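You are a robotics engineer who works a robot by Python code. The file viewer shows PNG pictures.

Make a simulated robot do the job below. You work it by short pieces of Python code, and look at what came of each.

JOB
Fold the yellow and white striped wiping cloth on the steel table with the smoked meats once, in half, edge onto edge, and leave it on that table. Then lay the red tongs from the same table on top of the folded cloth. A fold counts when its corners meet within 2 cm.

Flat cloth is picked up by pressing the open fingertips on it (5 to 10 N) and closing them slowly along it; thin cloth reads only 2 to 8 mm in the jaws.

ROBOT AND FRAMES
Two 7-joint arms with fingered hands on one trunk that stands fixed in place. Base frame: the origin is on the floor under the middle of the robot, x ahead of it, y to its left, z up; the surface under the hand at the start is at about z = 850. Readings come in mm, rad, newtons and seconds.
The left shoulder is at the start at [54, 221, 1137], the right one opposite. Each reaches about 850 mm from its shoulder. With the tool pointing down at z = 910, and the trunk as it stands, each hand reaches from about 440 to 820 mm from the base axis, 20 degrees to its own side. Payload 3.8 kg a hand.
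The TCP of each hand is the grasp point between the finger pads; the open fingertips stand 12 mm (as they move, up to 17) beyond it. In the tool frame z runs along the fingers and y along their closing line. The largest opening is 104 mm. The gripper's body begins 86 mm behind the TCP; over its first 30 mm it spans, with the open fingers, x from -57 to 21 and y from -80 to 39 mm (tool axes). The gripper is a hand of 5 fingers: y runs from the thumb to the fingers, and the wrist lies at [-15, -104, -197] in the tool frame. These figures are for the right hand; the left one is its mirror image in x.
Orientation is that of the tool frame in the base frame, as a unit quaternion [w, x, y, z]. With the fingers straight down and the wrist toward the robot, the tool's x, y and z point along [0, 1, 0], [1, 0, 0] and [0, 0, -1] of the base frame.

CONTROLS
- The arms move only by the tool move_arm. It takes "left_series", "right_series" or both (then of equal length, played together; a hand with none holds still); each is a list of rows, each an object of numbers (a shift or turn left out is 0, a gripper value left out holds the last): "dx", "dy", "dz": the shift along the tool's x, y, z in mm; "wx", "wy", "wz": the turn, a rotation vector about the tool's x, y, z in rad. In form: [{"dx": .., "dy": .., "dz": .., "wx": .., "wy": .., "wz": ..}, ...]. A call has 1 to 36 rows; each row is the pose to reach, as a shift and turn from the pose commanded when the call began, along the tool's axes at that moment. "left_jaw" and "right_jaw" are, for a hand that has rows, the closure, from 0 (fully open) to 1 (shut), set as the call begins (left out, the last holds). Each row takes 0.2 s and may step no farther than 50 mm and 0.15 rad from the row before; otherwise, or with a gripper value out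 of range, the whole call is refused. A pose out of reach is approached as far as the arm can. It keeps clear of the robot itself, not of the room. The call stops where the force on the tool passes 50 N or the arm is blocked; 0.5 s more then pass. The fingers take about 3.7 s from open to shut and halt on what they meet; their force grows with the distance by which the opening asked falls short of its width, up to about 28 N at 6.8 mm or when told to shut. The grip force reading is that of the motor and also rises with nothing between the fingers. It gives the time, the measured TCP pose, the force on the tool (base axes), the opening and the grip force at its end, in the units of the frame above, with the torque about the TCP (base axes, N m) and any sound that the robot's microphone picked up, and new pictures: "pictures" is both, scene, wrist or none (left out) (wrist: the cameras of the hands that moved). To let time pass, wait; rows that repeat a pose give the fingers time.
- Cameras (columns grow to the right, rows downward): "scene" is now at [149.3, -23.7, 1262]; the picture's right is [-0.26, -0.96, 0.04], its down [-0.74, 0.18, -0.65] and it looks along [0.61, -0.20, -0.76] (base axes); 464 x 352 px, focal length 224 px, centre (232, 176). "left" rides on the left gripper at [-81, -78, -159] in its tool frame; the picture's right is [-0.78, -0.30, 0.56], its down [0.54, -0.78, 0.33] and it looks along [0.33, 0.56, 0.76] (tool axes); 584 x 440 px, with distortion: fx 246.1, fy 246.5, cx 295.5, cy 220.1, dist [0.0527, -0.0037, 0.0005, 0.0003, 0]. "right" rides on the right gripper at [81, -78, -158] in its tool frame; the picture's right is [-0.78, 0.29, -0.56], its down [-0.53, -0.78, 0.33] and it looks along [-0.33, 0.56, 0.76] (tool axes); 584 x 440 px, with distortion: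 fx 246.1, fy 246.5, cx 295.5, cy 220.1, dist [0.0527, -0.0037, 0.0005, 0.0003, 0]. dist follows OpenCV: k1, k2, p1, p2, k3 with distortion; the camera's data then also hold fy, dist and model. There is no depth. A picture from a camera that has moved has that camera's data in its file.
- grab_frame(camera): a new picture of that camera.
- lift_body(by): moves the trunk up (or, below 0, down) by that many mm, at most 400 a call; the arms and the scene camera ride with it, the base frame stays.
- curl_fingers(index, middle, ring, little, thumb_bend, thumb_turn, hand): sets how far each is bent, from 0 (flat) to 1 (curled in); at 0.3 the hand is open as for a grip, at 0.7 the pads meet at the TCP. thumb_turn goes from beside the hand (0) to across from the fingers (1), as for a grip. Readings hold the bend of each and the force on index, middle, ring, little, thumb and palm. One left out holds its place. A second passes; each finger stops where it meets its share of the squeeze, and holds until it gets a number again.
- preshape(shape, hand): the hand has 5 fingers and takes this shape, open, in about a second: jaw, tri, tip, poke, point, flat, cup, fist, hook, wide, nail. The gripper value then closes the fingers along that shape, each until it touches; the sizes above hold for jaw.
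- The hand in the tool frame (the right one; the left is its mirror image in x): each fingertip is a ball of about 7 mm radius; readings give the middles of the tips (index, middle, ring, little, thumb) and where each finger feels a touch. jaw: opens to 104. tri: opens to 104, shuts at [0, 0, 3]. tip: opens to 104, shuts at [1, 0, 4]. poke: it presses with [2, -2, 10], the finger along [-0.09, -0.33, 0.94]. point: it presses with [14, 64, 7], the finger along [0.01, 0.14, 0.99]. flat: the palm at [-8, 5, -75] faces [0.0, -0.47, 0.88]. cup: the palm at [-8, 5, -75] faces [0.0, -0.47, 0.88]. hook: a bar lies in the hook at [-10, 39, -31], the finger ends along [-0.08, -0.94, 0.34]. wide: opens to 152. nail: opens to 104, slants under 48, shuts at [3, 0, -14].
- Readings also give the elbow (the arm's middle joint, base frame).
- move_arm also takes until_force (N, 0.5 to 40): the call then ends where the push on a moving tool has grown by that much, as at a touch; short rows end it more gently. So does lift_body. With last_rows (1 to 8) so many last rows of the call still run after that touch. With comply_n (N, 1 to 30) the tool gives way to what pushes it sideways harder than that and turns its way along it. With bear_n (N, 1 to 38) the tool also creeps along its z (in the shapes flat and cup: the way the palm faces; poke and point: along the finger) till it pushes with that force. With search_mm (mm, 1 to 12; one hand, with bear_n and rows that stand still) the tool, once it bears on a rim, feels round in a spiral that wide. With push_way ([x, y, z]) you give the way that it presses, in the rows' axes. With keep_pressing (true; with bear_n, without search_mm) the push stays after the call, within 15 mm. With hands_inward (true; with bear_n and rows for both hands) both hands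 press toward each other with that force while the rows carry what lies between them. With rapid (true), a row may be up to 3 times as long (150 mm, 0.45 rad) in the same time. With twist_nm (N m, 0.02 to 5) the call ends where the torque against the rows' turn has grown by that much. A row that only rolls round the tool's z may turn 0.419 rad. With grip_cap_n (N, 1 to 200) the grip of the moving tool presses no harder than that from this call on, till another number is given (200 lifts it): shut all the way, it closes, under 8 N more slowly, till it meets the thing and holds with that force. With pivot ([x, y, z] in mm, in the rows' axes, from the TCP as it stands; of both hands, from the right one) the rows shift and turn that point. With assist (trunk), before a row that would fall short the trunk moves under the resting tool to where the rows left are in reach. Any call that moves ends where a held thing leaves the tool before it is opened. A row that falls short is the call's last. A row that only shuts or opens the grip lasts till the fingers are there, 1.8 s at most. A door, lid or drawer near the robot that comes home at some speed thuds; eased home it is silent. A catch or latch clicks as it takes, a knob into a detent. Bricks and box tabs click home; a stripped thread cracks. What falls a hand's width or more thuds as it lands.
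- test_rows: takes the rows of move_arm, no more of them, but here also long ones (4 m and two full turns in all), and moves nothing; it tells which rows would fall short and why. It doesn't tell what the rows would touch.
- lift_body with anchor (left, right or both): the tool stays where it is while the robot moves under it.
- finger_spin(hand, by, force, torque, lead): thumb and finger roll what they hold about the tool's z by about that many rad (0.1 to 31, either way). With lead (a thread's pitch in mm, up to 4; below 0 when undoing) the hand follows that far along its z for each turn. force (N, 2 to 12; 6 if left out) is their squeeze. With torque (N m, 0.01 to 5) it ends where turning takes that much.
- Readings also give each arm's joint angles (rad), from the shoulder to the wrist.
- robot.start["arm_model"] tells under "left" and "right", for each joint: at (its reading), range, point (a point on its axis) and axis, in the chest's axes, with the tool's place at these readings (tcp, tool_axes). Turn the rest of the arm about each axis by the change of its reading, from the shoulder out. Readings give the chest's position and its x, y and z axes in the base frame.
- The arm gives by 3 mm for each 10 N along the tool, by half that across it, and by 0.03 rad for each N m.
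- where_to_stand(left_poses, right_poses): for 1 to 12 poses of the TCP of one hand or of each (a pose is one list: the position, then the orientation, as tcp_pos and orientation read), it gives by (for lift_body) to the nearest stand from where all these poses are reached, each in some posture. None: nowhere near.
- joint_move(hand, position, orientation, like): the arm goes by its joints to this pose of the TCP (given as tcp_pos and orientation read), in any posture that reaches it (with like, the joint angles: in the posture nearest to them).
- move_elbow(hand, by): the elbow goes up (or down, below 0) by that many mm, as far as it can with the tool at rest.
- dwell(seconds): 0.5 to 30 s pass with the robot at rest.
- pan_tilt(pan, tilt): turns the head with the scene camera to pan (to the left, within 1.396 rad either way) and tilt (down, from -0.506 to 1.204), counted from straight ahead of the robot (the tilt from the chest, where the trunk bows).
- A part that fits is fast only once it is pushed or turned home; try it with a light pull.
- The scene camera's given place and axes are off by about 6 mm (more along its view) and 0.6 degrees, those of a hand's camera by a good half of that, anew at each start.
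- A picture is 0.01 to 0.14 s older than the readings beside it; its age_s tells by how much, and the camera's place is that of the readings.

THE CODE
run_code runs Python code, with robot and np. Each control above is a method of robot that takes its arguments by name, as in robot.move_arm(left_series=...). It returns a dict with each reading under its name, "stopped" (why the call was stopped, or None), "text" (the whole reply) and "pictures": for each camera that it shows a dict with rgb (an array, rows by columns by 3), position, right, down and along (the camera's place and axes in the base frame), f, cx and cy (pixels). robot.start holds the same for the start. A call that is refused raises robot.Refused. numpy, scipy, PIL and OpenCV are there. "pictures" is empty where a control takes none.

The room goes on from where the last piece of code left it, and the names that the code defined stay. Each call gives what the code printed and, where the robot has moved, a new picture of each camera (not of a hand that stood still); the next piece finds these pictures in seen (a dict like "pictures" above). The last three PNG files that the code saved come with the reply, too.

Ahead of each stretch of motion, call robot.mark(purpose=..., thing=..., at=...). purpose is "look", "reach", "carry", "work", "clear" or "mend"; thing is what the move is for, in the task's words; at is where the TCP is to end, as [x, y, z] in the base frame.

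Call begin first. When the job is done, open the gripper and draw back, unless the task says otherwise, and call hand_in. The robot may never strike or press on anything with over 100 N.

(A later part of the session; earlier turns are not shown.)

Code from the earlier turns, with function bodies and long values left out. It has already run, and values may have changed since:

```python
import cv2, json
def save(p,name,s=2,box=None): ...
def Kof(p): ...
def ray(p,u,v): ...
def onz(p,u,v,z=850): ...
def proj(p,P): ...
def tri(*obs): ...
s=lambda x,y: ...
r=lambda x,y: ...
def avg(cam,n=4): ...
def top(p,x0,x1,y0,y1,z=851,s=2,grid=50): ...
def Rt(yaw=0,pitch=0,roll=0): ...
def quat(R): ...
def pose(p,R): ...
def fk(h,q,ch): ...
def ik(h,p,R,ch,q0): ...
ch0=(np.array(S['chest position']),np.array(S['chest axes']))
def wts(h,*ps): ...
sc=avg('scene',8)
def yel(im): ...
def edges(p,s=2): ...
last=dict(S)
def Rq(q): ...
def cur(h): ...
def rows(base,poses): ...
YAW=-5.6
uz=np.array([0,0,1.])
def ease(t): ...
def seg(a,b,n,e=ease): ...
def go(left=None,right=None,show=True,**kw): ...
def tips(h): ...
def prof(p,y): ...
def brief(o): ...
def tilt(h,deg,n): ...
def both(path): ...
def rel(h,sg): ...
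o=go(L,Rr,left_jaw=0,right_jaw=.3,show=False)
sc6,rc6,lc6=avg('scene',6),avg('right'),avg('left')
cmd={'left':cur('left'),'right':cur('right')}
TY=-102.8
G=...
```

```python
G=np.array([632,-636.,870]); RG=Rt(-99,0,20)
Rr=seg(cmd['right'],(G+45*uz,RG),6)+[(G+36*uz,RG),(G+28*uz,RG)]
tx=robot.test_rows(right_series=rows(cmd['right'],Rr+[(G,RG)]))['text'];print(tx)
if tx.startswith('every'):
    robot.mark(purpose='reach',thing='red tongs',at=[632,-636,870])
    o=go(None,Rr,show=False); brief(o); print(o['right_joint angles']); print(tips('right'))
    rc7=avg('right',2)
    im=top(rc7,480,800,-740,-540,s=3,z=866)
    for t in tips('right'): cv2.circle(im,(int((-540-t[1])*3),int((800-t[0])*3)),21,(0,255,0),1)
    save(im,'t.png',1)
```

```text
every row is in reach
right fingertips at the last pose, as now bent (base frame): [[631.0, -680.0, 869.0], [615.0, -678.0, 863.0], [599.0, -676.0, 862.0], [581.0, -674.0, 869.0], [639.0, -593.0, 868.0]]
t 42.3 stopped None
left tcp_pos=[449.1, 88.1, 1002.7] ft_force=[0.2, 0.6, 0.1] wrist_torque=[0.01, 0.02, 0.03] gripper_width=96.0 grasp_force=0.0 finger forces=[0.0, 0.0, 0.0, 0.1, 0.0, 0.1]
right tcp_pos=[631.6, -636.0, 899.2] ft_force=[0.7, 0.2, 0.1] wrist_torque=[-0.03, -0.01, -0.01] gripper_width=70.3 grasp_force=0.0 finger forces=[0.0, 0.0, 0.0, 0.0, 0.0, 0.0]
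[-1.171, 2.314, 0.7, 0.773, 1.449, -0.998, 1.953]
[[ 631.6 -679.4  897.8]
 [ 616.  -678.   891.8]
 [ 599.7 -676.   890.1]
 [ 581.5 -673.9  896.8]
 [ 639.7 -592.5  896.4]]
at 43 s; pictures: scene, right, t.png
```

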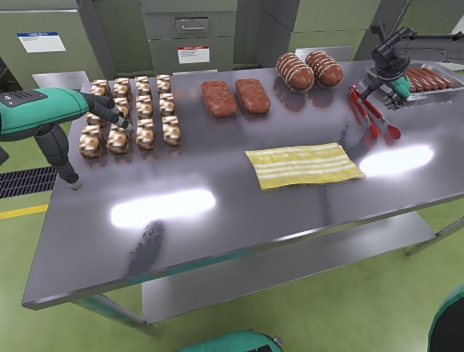

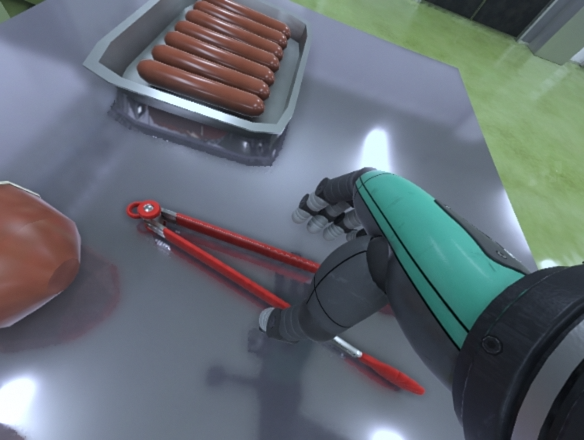

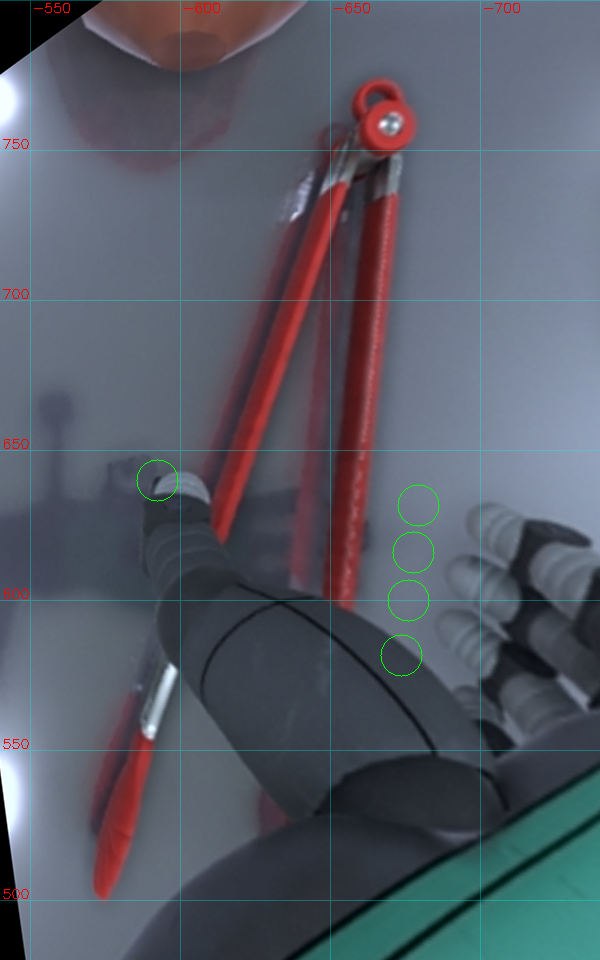

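```python
G=np.array([632,-636.5,870])
o=go(None,seg(cmd['right'],(G,RG),4),show=False); brief(o); print(tips('right'))
if not o['stopped'] and np.linalg.norm(cur('right')[0]-G)<5:
    o=go(None,[cmd['right']]*8,right_jaw=1,grip_cap_n=12,show=False); brief(o); print(tips('right'))
```

```text
t 46.0 stopped None
left tcp_pos=[450.1, 87.8, 1002.7] ft_force=[-0.9, -0.2, 0.4] wrist_torque=[0.0, 0.01, -0.04] gripper_width=96.0 grasp_force=0.0 finger forces=[0.1, 0.0, 0.0, 0.0, 0.0, 0.0]
right tcp_pos=[632.2, -636.7, 871.6] ft_force=[0.6, -0.8, -0.6] wrist_torque=[-0.01, 0.03, -0.01] gripper_width=70.3 grasp_force=0.0 finger forces=[0.1, 0.1, 0.0, 0.0, 0.0, 0.0]
[[ 632.2 -680.1  870.2]
 [ 616.6 -678.7  864.2]
 [ 600.3 -676.7  862.5]
 [ 582.1 -674.6  869.2]
 [ 640.3 -593.2  868.8]]
t 49.8 stopped None
left tcp_pos=[450.0, 87.8, 1002.8] ft_force=[0.2, 1.4, -0.7] wrist_torque=[0.02, 0.01, 0.03] gripper_width=96.0 grasp_force=0.1 finger forces=[0.0, 0.0, 0.0, 0.1, 0.0, 0.0]
right tcp_pos=[632.1, -636.9, 871.6] ft_force=[-0.1, 0.0, -0.8] wrist_torque=[0.02, 0.03, 0.0] gripper_width=11.5 grasp_force=12.0 finger forces=[5.7, 2.3, 0.1, 0.0, 7.8, 0.0]
right_touch: [[5.2, 2.5, 2.9], [-11.2, 2.8, 2.3], -, -, [0.8, -7.8, 2.0]]
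[[ 638.  -646.   869.6]
 [ 621.3 -644.1  864.8]
 [ 603.2 -647.8  862.4]
 [ 585.5 -652.4  868.5]
 [ 634.1 -623.4  869.6]]
at 50 s; pictures: scene, right
```

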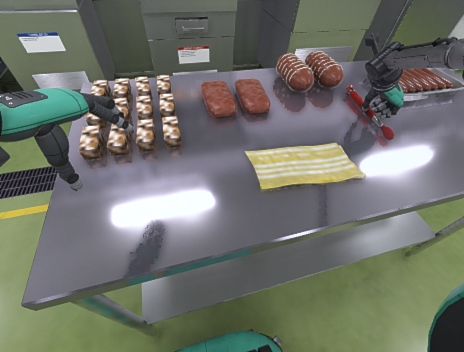

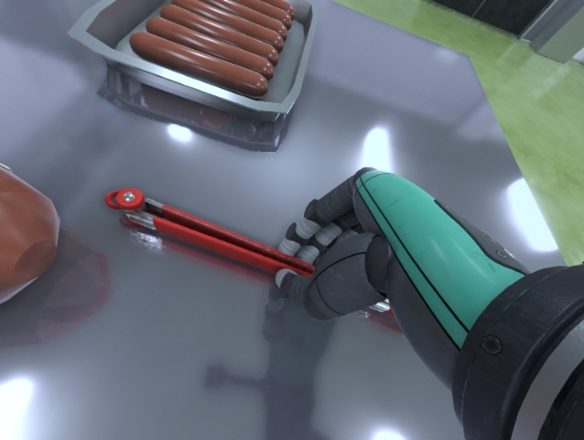

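```python
rc8=seen['right']
robot.mark(purpose='carry',thing='red tongs',at=[478,-322,878])
o=go(None,seg(cmd['right'],(G+[-12,10,52],RG),6),grip_cap_n=18,right_jaw=1,show=False); brief(o); print(tips('right'))
rc9,sc9=avg('right',2),avg('scene',3)
dz=cur('right')[0][2]-871.6
save(np.hstack([top(rc8,460,800,-720,-560,s=2.5,z=868),top(rc9,460,800,-720,-560,s=2.5,z=868+dz),top(sc9,460,800,-720,-560,s=2.5,z=868+dz)]),'t.png',1)
```

```text
t 51.6 stopped None
left tcp_pos=[450.1, 87.8, 1002.7] ft_force=[-0.2, -1.1, 0.4] wrist_torque=[0.0, 0.0, 0.0] gripper_width=96.0 grasp_force=0.1 finger forces=[0.0, 0.1, 0.1, 0.1, 0.1, 0.0]
right tcp_pos=[619.2, -628.2, 922.1] ft_force=[-0.6, -0.3, -1.7] wrist_torque=[-0.04, 0.0, 0.01] gripper_width=7.5 grasp_force=18.0 finger forces=[9.9, 3.7, 0.2, 0.1, 13.7, 0.0]
right_touch: [[4.9, 4.6, 4.4], [-11.0, 3.3, 2.9], -, -, [-1.1, -7.8, 2.3]]
[[ 623.3 -637.6  920.3]
 [ 609.1 -634.7  915.2]
 [ 592.1 -631.9  912.9]
 [ 573.7 -638.4  918.9]
 [ 620.6 -616.   920.3]]
at 52 s; pictures: scene, right, t.png
```

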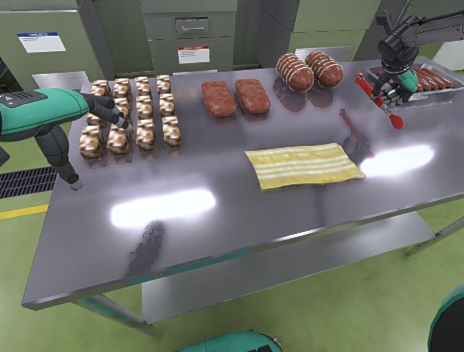

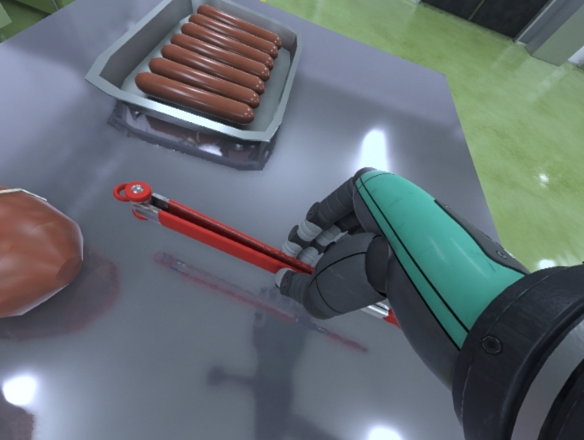

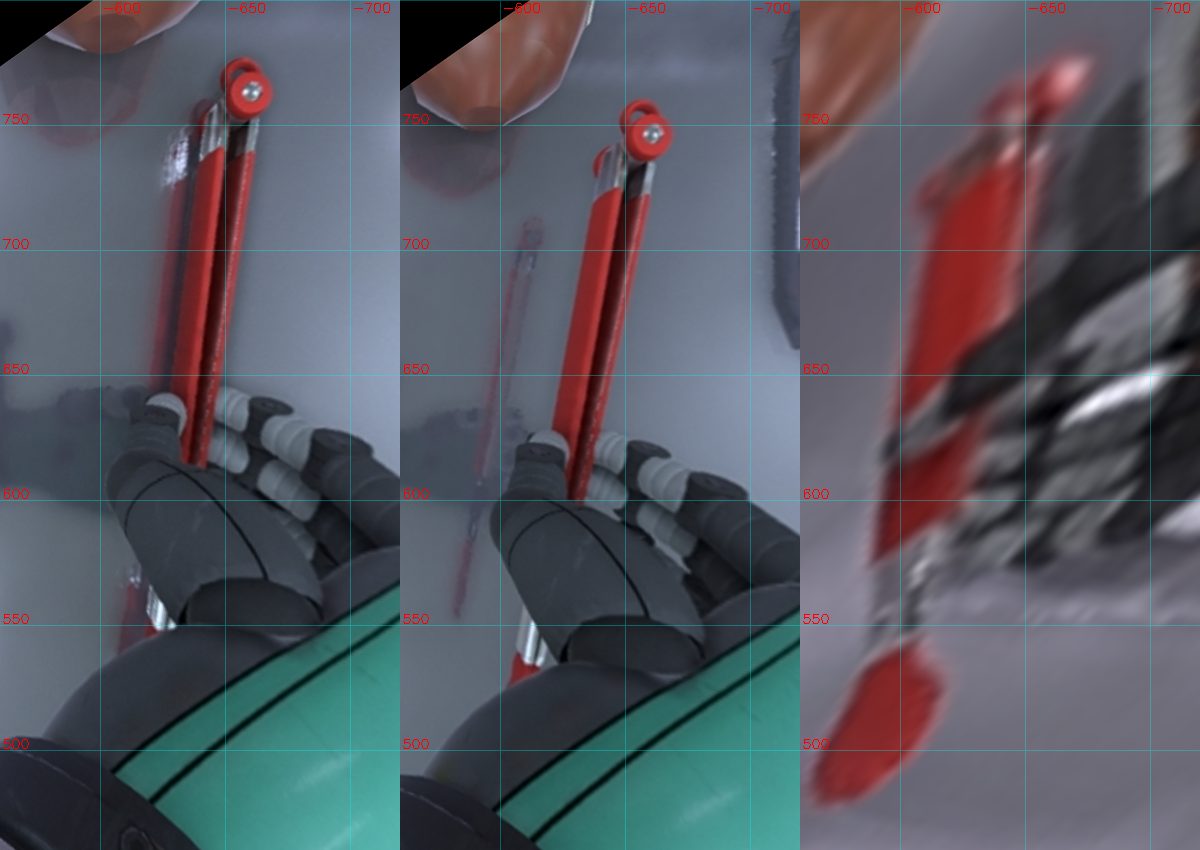

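```python
cmd['right']=cur('right')
PT=np.array([477,-327.,878]); RP=Rt(0,0,22)
Rr=seg(cmd['right'],(PT+22*uz,RP),20)
Rr=[(p+uz*14*np.sin(np.pi*ease((i+1)/20)),R) for i,(p,R) in enumerate(Rr)]
tx=robot.test_rows(right_series=rows(cmd['right'],Rr+[(PT,RP)]))['text'];print(tx)
if tx.startswith('every'):
    o=go(None,Rr,show=False); brief(o); print(tips('right'),o['right_joint angles'],o['right_elbow'])
    rc10,sc10,lc10=avg('right',2),avg('scene',3),avg('left',2)
    save(np.vstack([top(p,380,580,-500,-150,s=2.2,z=cur('right')[0][2]-3) for p in(rc10,sc10,lc10)]),'t.png',1)
```

```text
every row is in reach
right fingertips at the last pose, as now bent (base frame): [[484.0, -316.0, 878.0], [485.0, -335.0, 871.0], [486.0, -352.0, 869.0], [493.0, -369.0, 874.0], [463.0, -325.0, 877.0]]
t 58.6 stopped None
left tcp_pos=[450.0, 88.0, 1002.7] ft_force=[0.4, 0.8, -0.6] wrist_torque=[0.05, -0.01, 0.02] gripper_width=96.0 grasp_force=0.0 finger forces=[0.0, 0.0, 0.0, 0.0, 0.0, 0.1]
right tcp_pos=[477.4, -325.6, 901.0] ft_force=[-0.2, -0.6, -2.1] wrist_torque=[-0.01, -0.01, -0.02] gripper_width=6.2 grasp_force=18.2 finger forces=[9.5, 4.2, 0.7, 0.1, 14.7, 0.1]
right_touch: [[7.4, 2.1, 4.3], [-11.9, 1.6, 3.9], [-27.4, 0.5, -1.3], -, [-0.2, -10.4, 2.8]]
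[[ 483.7 -317.8  900.6]
 [ 484.6 -336.1  893.5]
 [ 484.7 -351.3  891.7]
 [ 491.9 -369.   896.3]
 [ 462.1 -324.1  898. ]] [0.08, 1.878, -0.281, 2.037, 1.803, -0.394, 0.459] [86.8, -500.9, 1215.2]
at 59 s; pictures: scene, right, t.png
```

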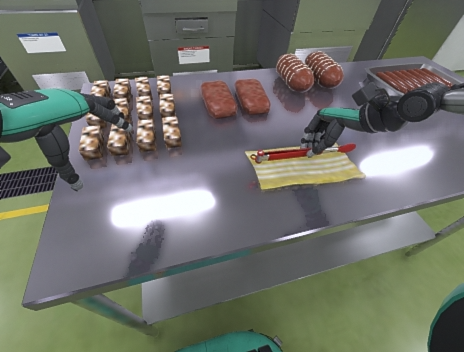

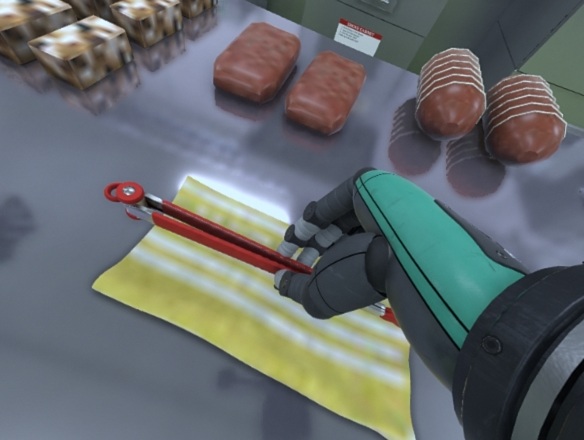

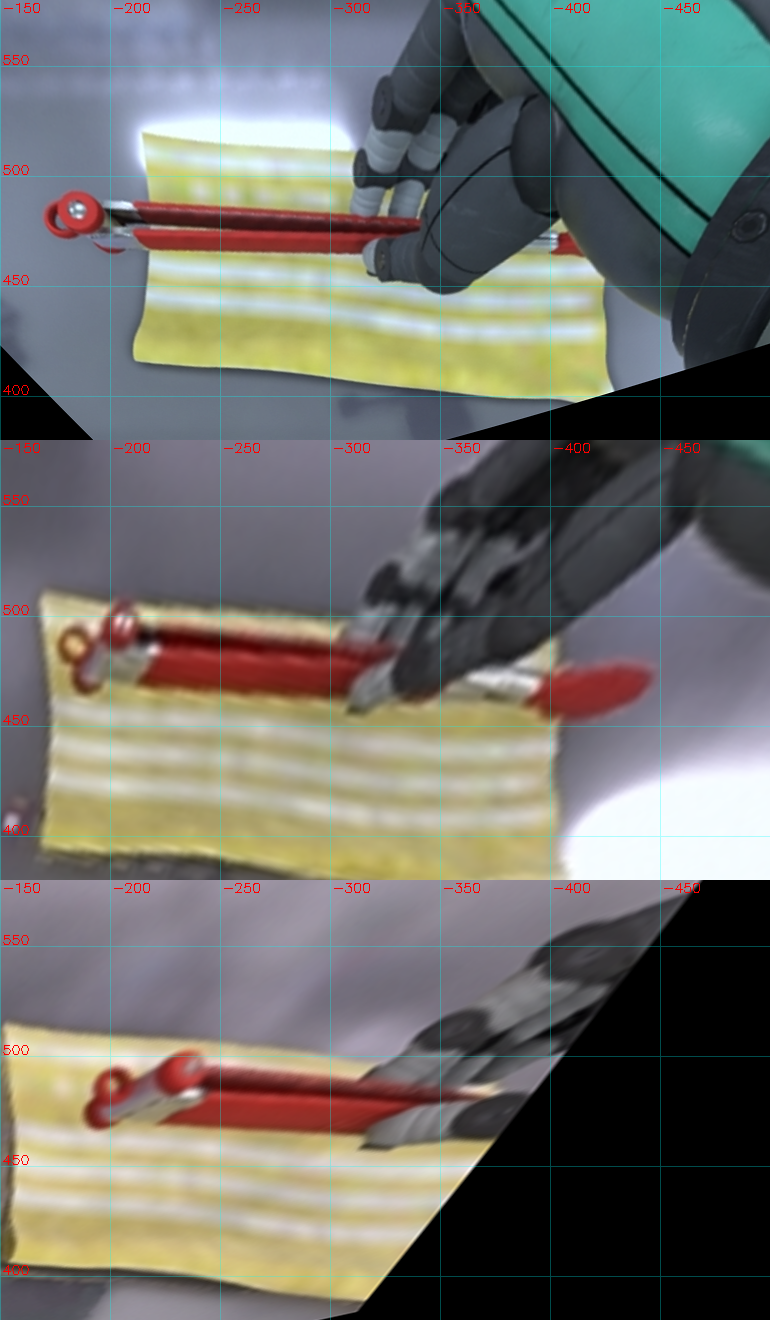

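```python
def via(p,x,y,z): u,v=proj(p,[x,y,z])[0]; return (p,u,v)
z=898
for nm,a,b,c in(('ring',(481,-179),(486,-184),(487,-201)),('top',(484.5,-185),(497,-206),(493,-234)),('bot',(473,-202),(472,-190),(474,-196))):
    print(nm,tri(via(rc10,*a,z),via(sc10,b[0]-3,b[1]-3.5,z),via(lc10,c[0]-2,c[1]+4,z)))
print('head root',tri(via(rc10,470,-403,z),via(sc10,466-3,-394-3.5,z)))
print('rest ring',tri(via(rc7,765,-666,866),via(sc6,768-5,-653-3,866)),'rest top',tri(via(rc7,758.5,-670,866),via(sc6,781-5,-675-3,866)))
save(np.vstack([top(p,380,580,-500,-150,s=2.2,z=853) for p in(rc10,sc10,lc10)]),'t.png',1)
```

```text
ring (array([ 477.2, -184.8,  906.3]), [0.2, 1.5, 1.5])
top (array([ 474.2, -199.4,  919.4]), [0.3, 0.7, 0.6])
bot (array([ 475.5, -197.8,  891.8]), [0.5, 1.4, 1.2])
head root (array([ 474.7, -410.3,  885. ]), [0.7, 0.7])
rest ring (array([ 769.7, -666.8,  860.4]), [2.8, 2.8]) rest top (array([ 755.6, -661.6,  877.5]), [3.4, 3.4])
at 59 s; pictures: t.png
```

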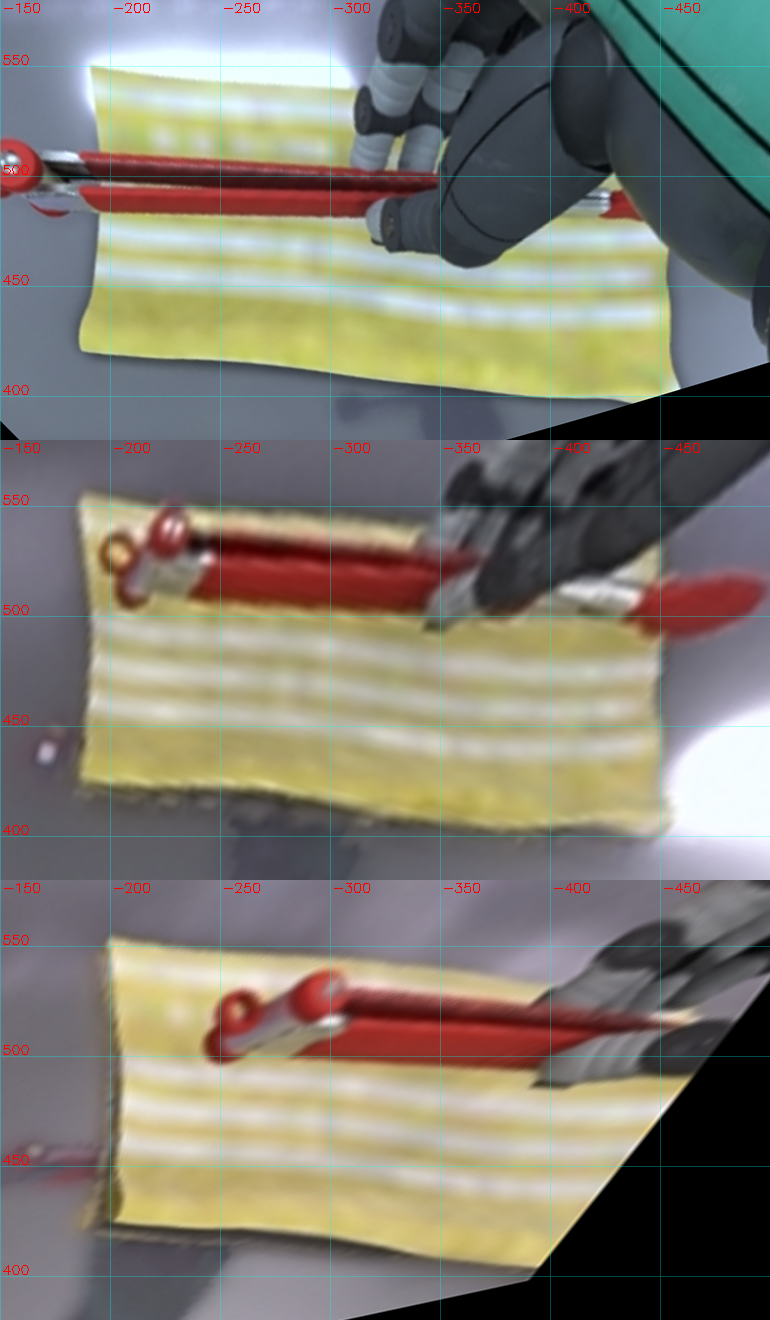

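```python
cmd['right']=cur('right')
PT=np.array([478,-328.5,878.5]); RP=Rt(-1,0,16.5)
o=go(None,seg(cmd['right'],(PT,RP),6),until_force=3,show=False); brief(o); print(tips('right'))
rc11,sc11,lc11=avg('right',2),avg('scene',3),avg('left',2)
save(np.vstack([top(p,380,580,-500,-150,s=2.2,z=870) for p in(rc11,sc11,lc11)]),'t.png',1)
```

```text
t 63.1 stopped None
left tcp_pos=[450.2, 87.8, 1002.6] ft_force=[0.6, -0.2, 0.3] wrist_torque=[-0.02, -0.01, -0.02] gripper_width=96.0 grasp_force=0.0 finger forces=[0.1, 0.0, 0.0, 0.0, 0.0, 0.1]
right tcp_pos=[476.9, -329.2, 878.1] ft_force=[0.4, -0.4, -0.9] wrist_torque=[0.03, -0.03, -0.02] gripper_width=6.4 grasp_force=18.4 finger forces=[10.6, 4.4, 0.9, 0.1, 16.3, 0.0]
right_touch: [[7.0, 1.5, 3.4], [-11.7, 2.1, 3.0], [-26.5, 1.0, -0.8], -, [0.8, -10.2, 3.4]]
[[ 483.3 -321.5  877. ]
 [ 484.1 -340.4  871.7]
 [ 484.1 -355.8  871.4]
 [ 489.2 -373.1  877.7]
 [ 461.6 -327.8  874.8]]
at 64 s; pictures: scene, right, t.png
```

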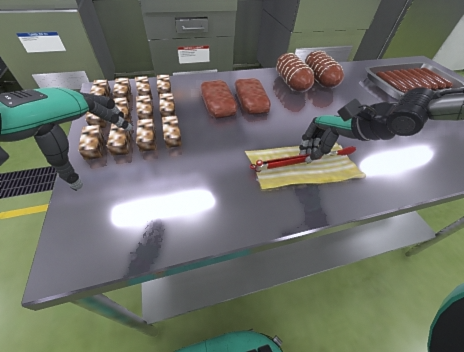

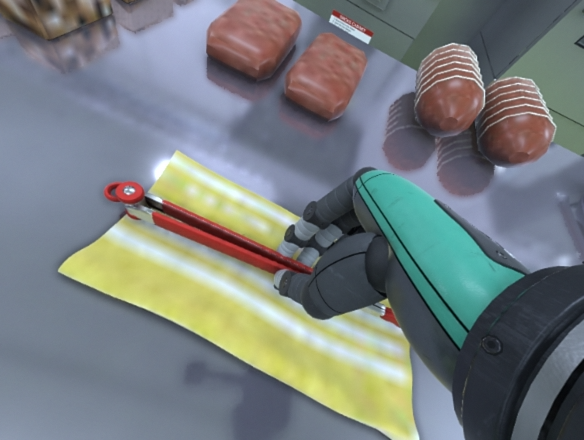

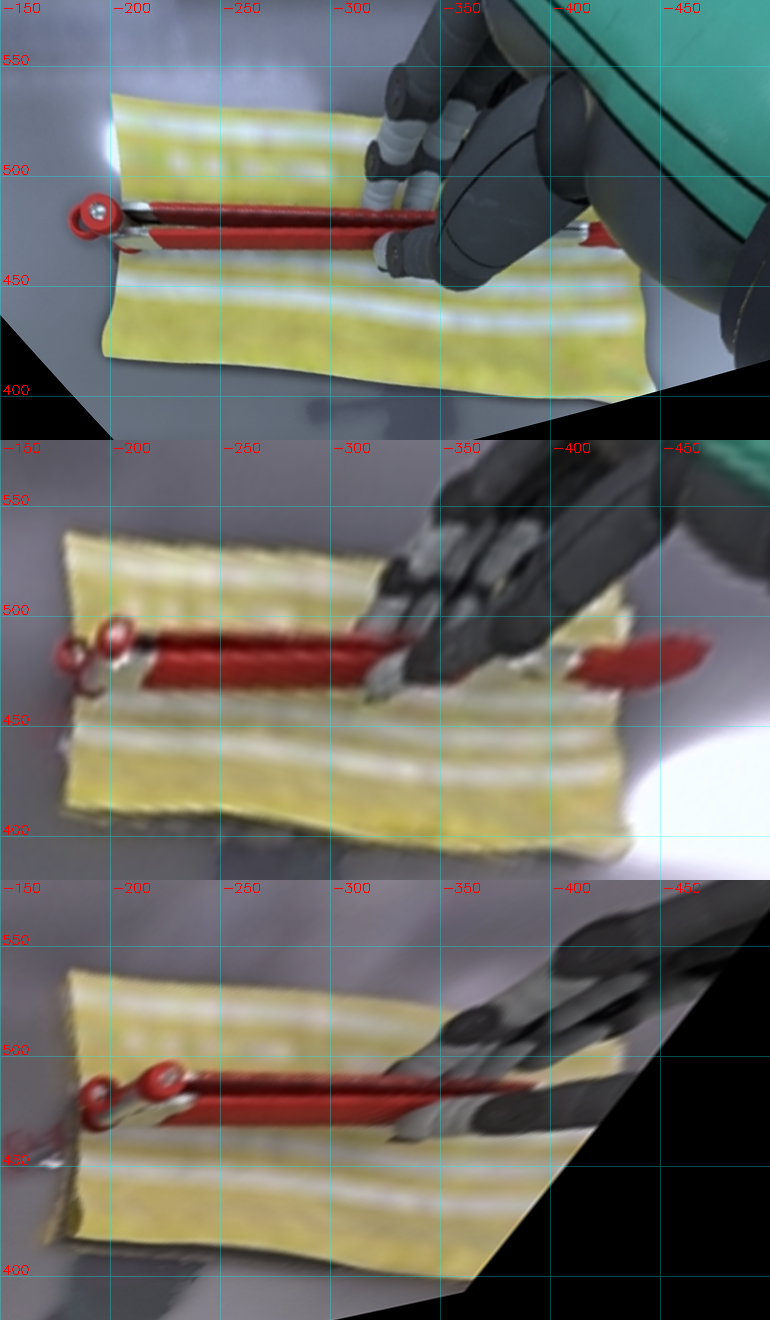

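```python
robot.mark(purpose='clear',thing='red tongs',at=[420,-440,1010])
p,R=cmd['right']
o=go(None,[(p-uz*min(1.5,.25*i),R) for i in range(1,12)],right_jaw=.36,show=False); brief(o); print(tips('right'))
rc12,sc12,lc12=avg('right',2),avg('scene',3),avg('left',2)
save(np.vstack([top(p,380,580,-500,-150,s=2.2,z=853) for p in(rc12,sc12,lc12)]),'t.png',1)
```

```text
t 67.9 stopped None
left tcp_pos=[449.9, 87.9, 1002.8] ft_force=[0.3, -0.3, -0.1] wrist_torque=[-0.03, 0.03, -0.02] gripper_width=96.0 grasp_force=0.1 finger forces=[0.1, 0.0, 0.0, 0.1, 0.0, 0.0]
right tcp_pos=[476.9, -328.7, 875.3] ft_force=[0.6, -0.3, -0.2] wrist_torque=[0.0, -0.01, 0.03] gripper_width=66.3 grasp_force=0.2 finger forces=[0.0, 0.1, 0.0, 0.1, 0.0, 0.0]
[[ 517.  -322.5  873.6]
 [ 517.1 -338.6  868.3]
 [ 517.6 -356.   867.8]
 [ 519.3 -373.4  873.9]
 [ 435.7 -327.3  872.1]]
at 69 s; pictures: scene, right, t.png
```

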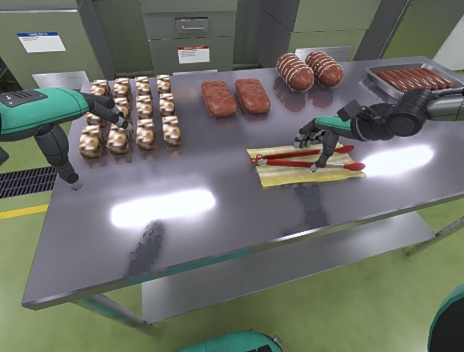

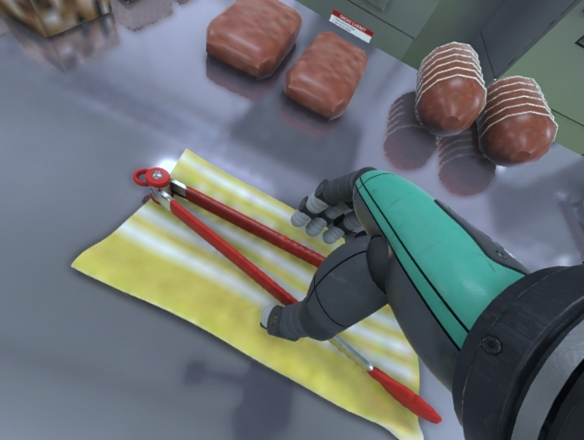

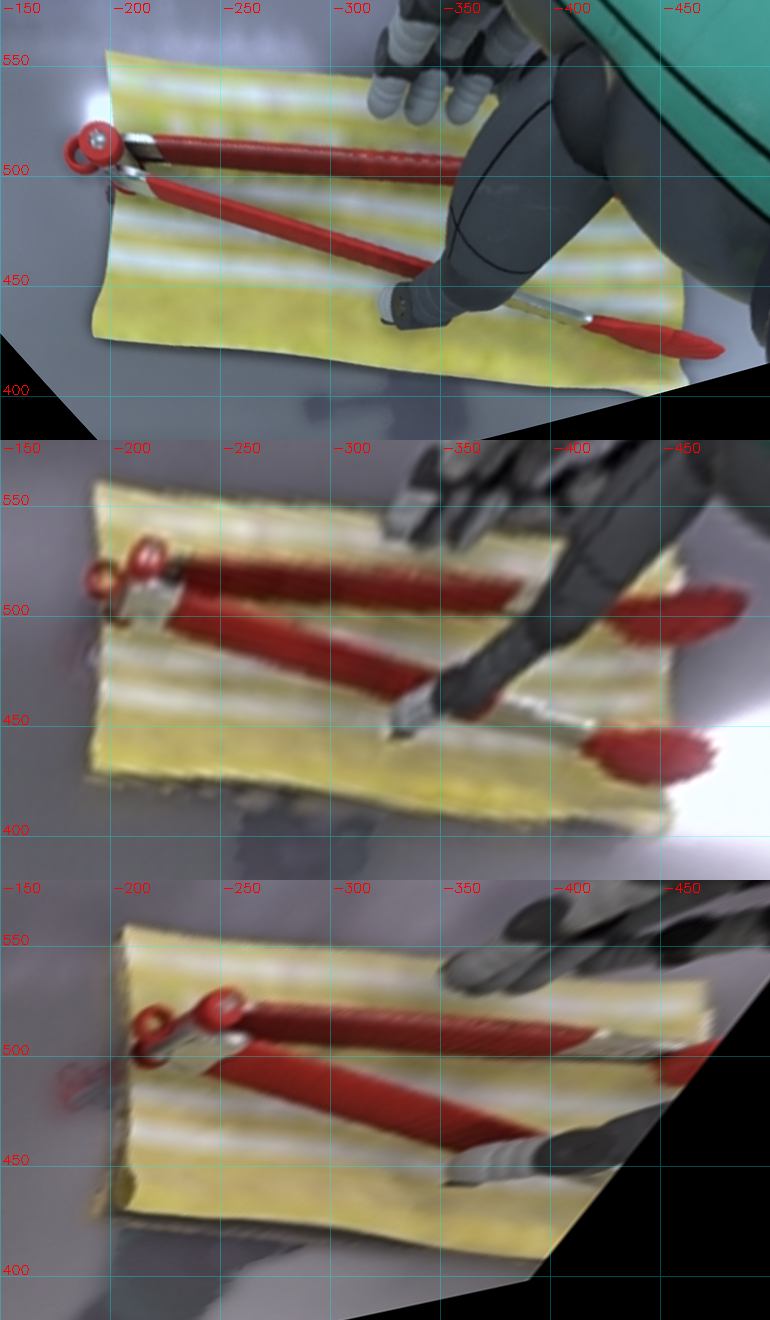

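```python
cmd['right']=cur('right'); p,R=cmd['right']
E=np.array([415,-445,1000.]); n=11
Rr=[]
for i,(_,Ri) in enumerate(seg((p,R),(E,Rt(YAW,-6,4)),n,e=lambda t:ease(t)**2)):
    t=ease((i+1)/n); c1=p+uz*80; c2=p+uz*120
    Rr.append(((1-t)**3*p+3*t*(1-t)**2*c1+3*t*t*(1-t)*c2+t**3*E,Ri))
robot.mark(purpose='clear',thing='red tongs',at=[415,-445,1000])
o=go(None,Rr,right_jaw=0,show=False); brief(o)
rc13,sc13,lc13=avg('right',4),avg('scene',3),avg('left',4)
save(np.vstack([top(p,380,580,-500,-150,s=3,z=853) for p in(rc13,lc13)]),'t.png',1)
save(top(rc13,480,560,-500,-420,s=10,z=853,grid=10),'c.png',1)
save(lc13,'l.png',8,(390,70,520,150))
```

```text
t 71.7 stopped None
left tcp_pos=[449.9, 87.6, 1002.5] ft_force=[-0.5, 0.1, 0.3] wrist_torque=[0.0, -0.02, 0.0] gripper_width=96.0 grasp_force=0.0 finger forces=[0.0, 0.0, 0.0, 0.1, 0.0, 0.0]
right tcp_pos=[413.7, -443.5, 1002.5] ft_force=[-0.3, 0.3, 0.3] wrist_torque=[0.0, 0.01, 0.0] gripper_width=97.0 grasp_force=0.1 finger forces=[0.1, 0.0, 0.1, 0.0, 0.1, 0.0]
at 73 s; pictures: scene, right, t.png, c.png, l.png
```

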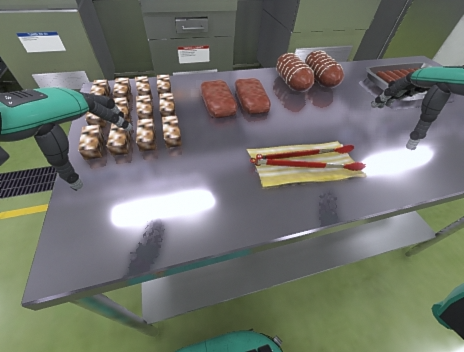

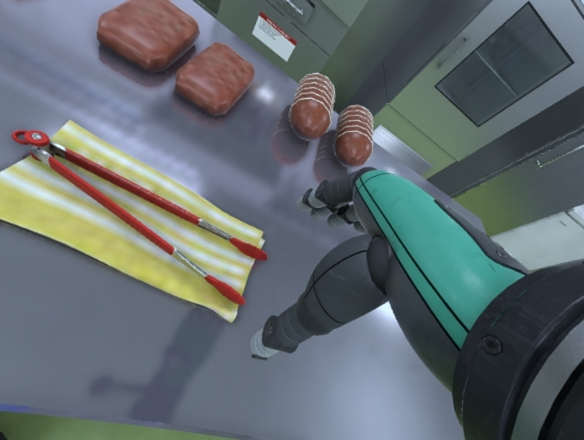

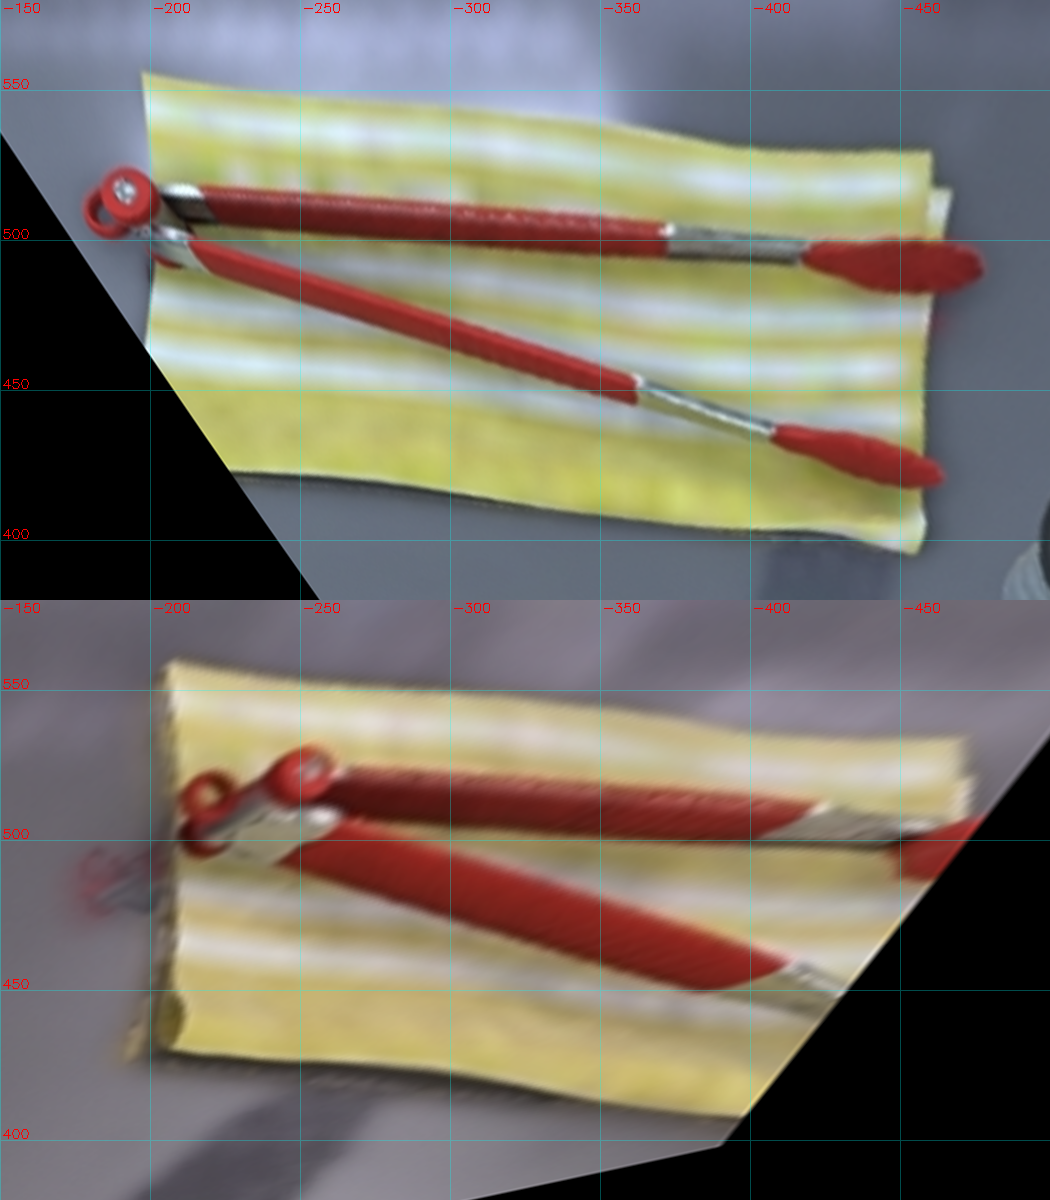

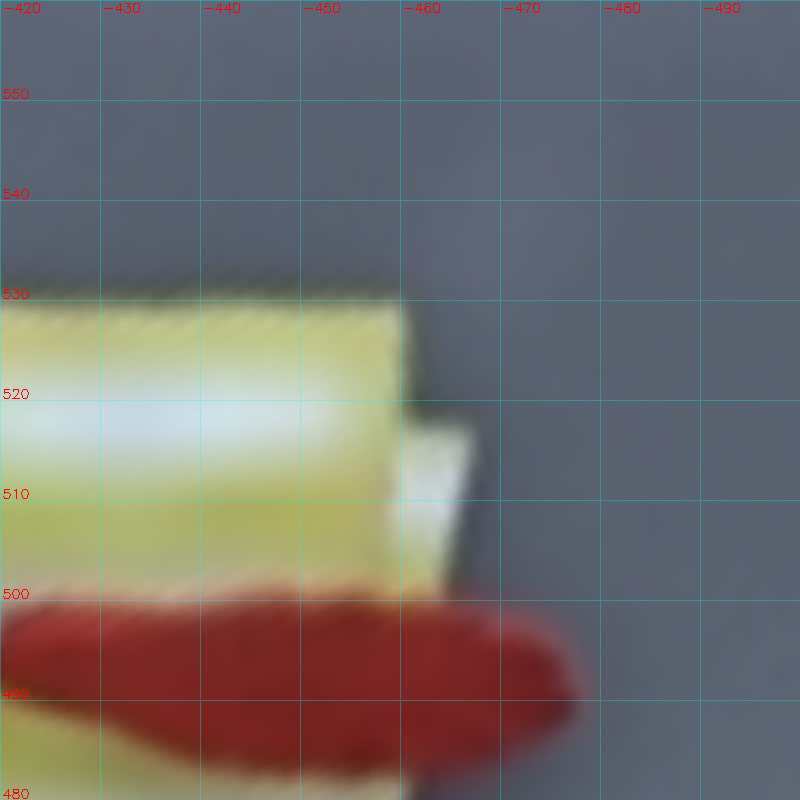

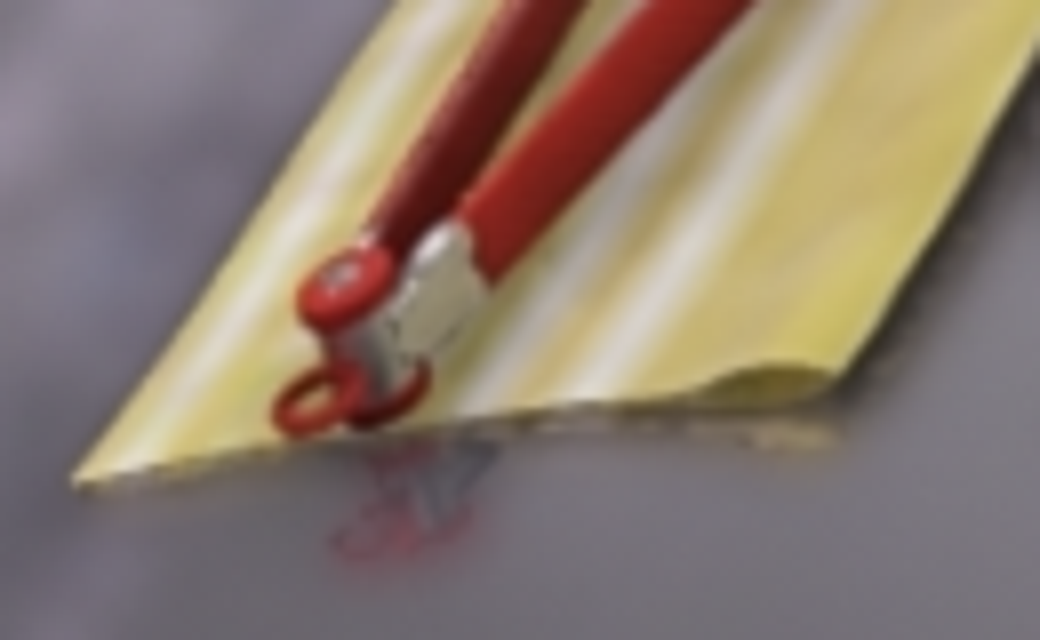

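Request:
hand_in()

```text
Handed in.
```

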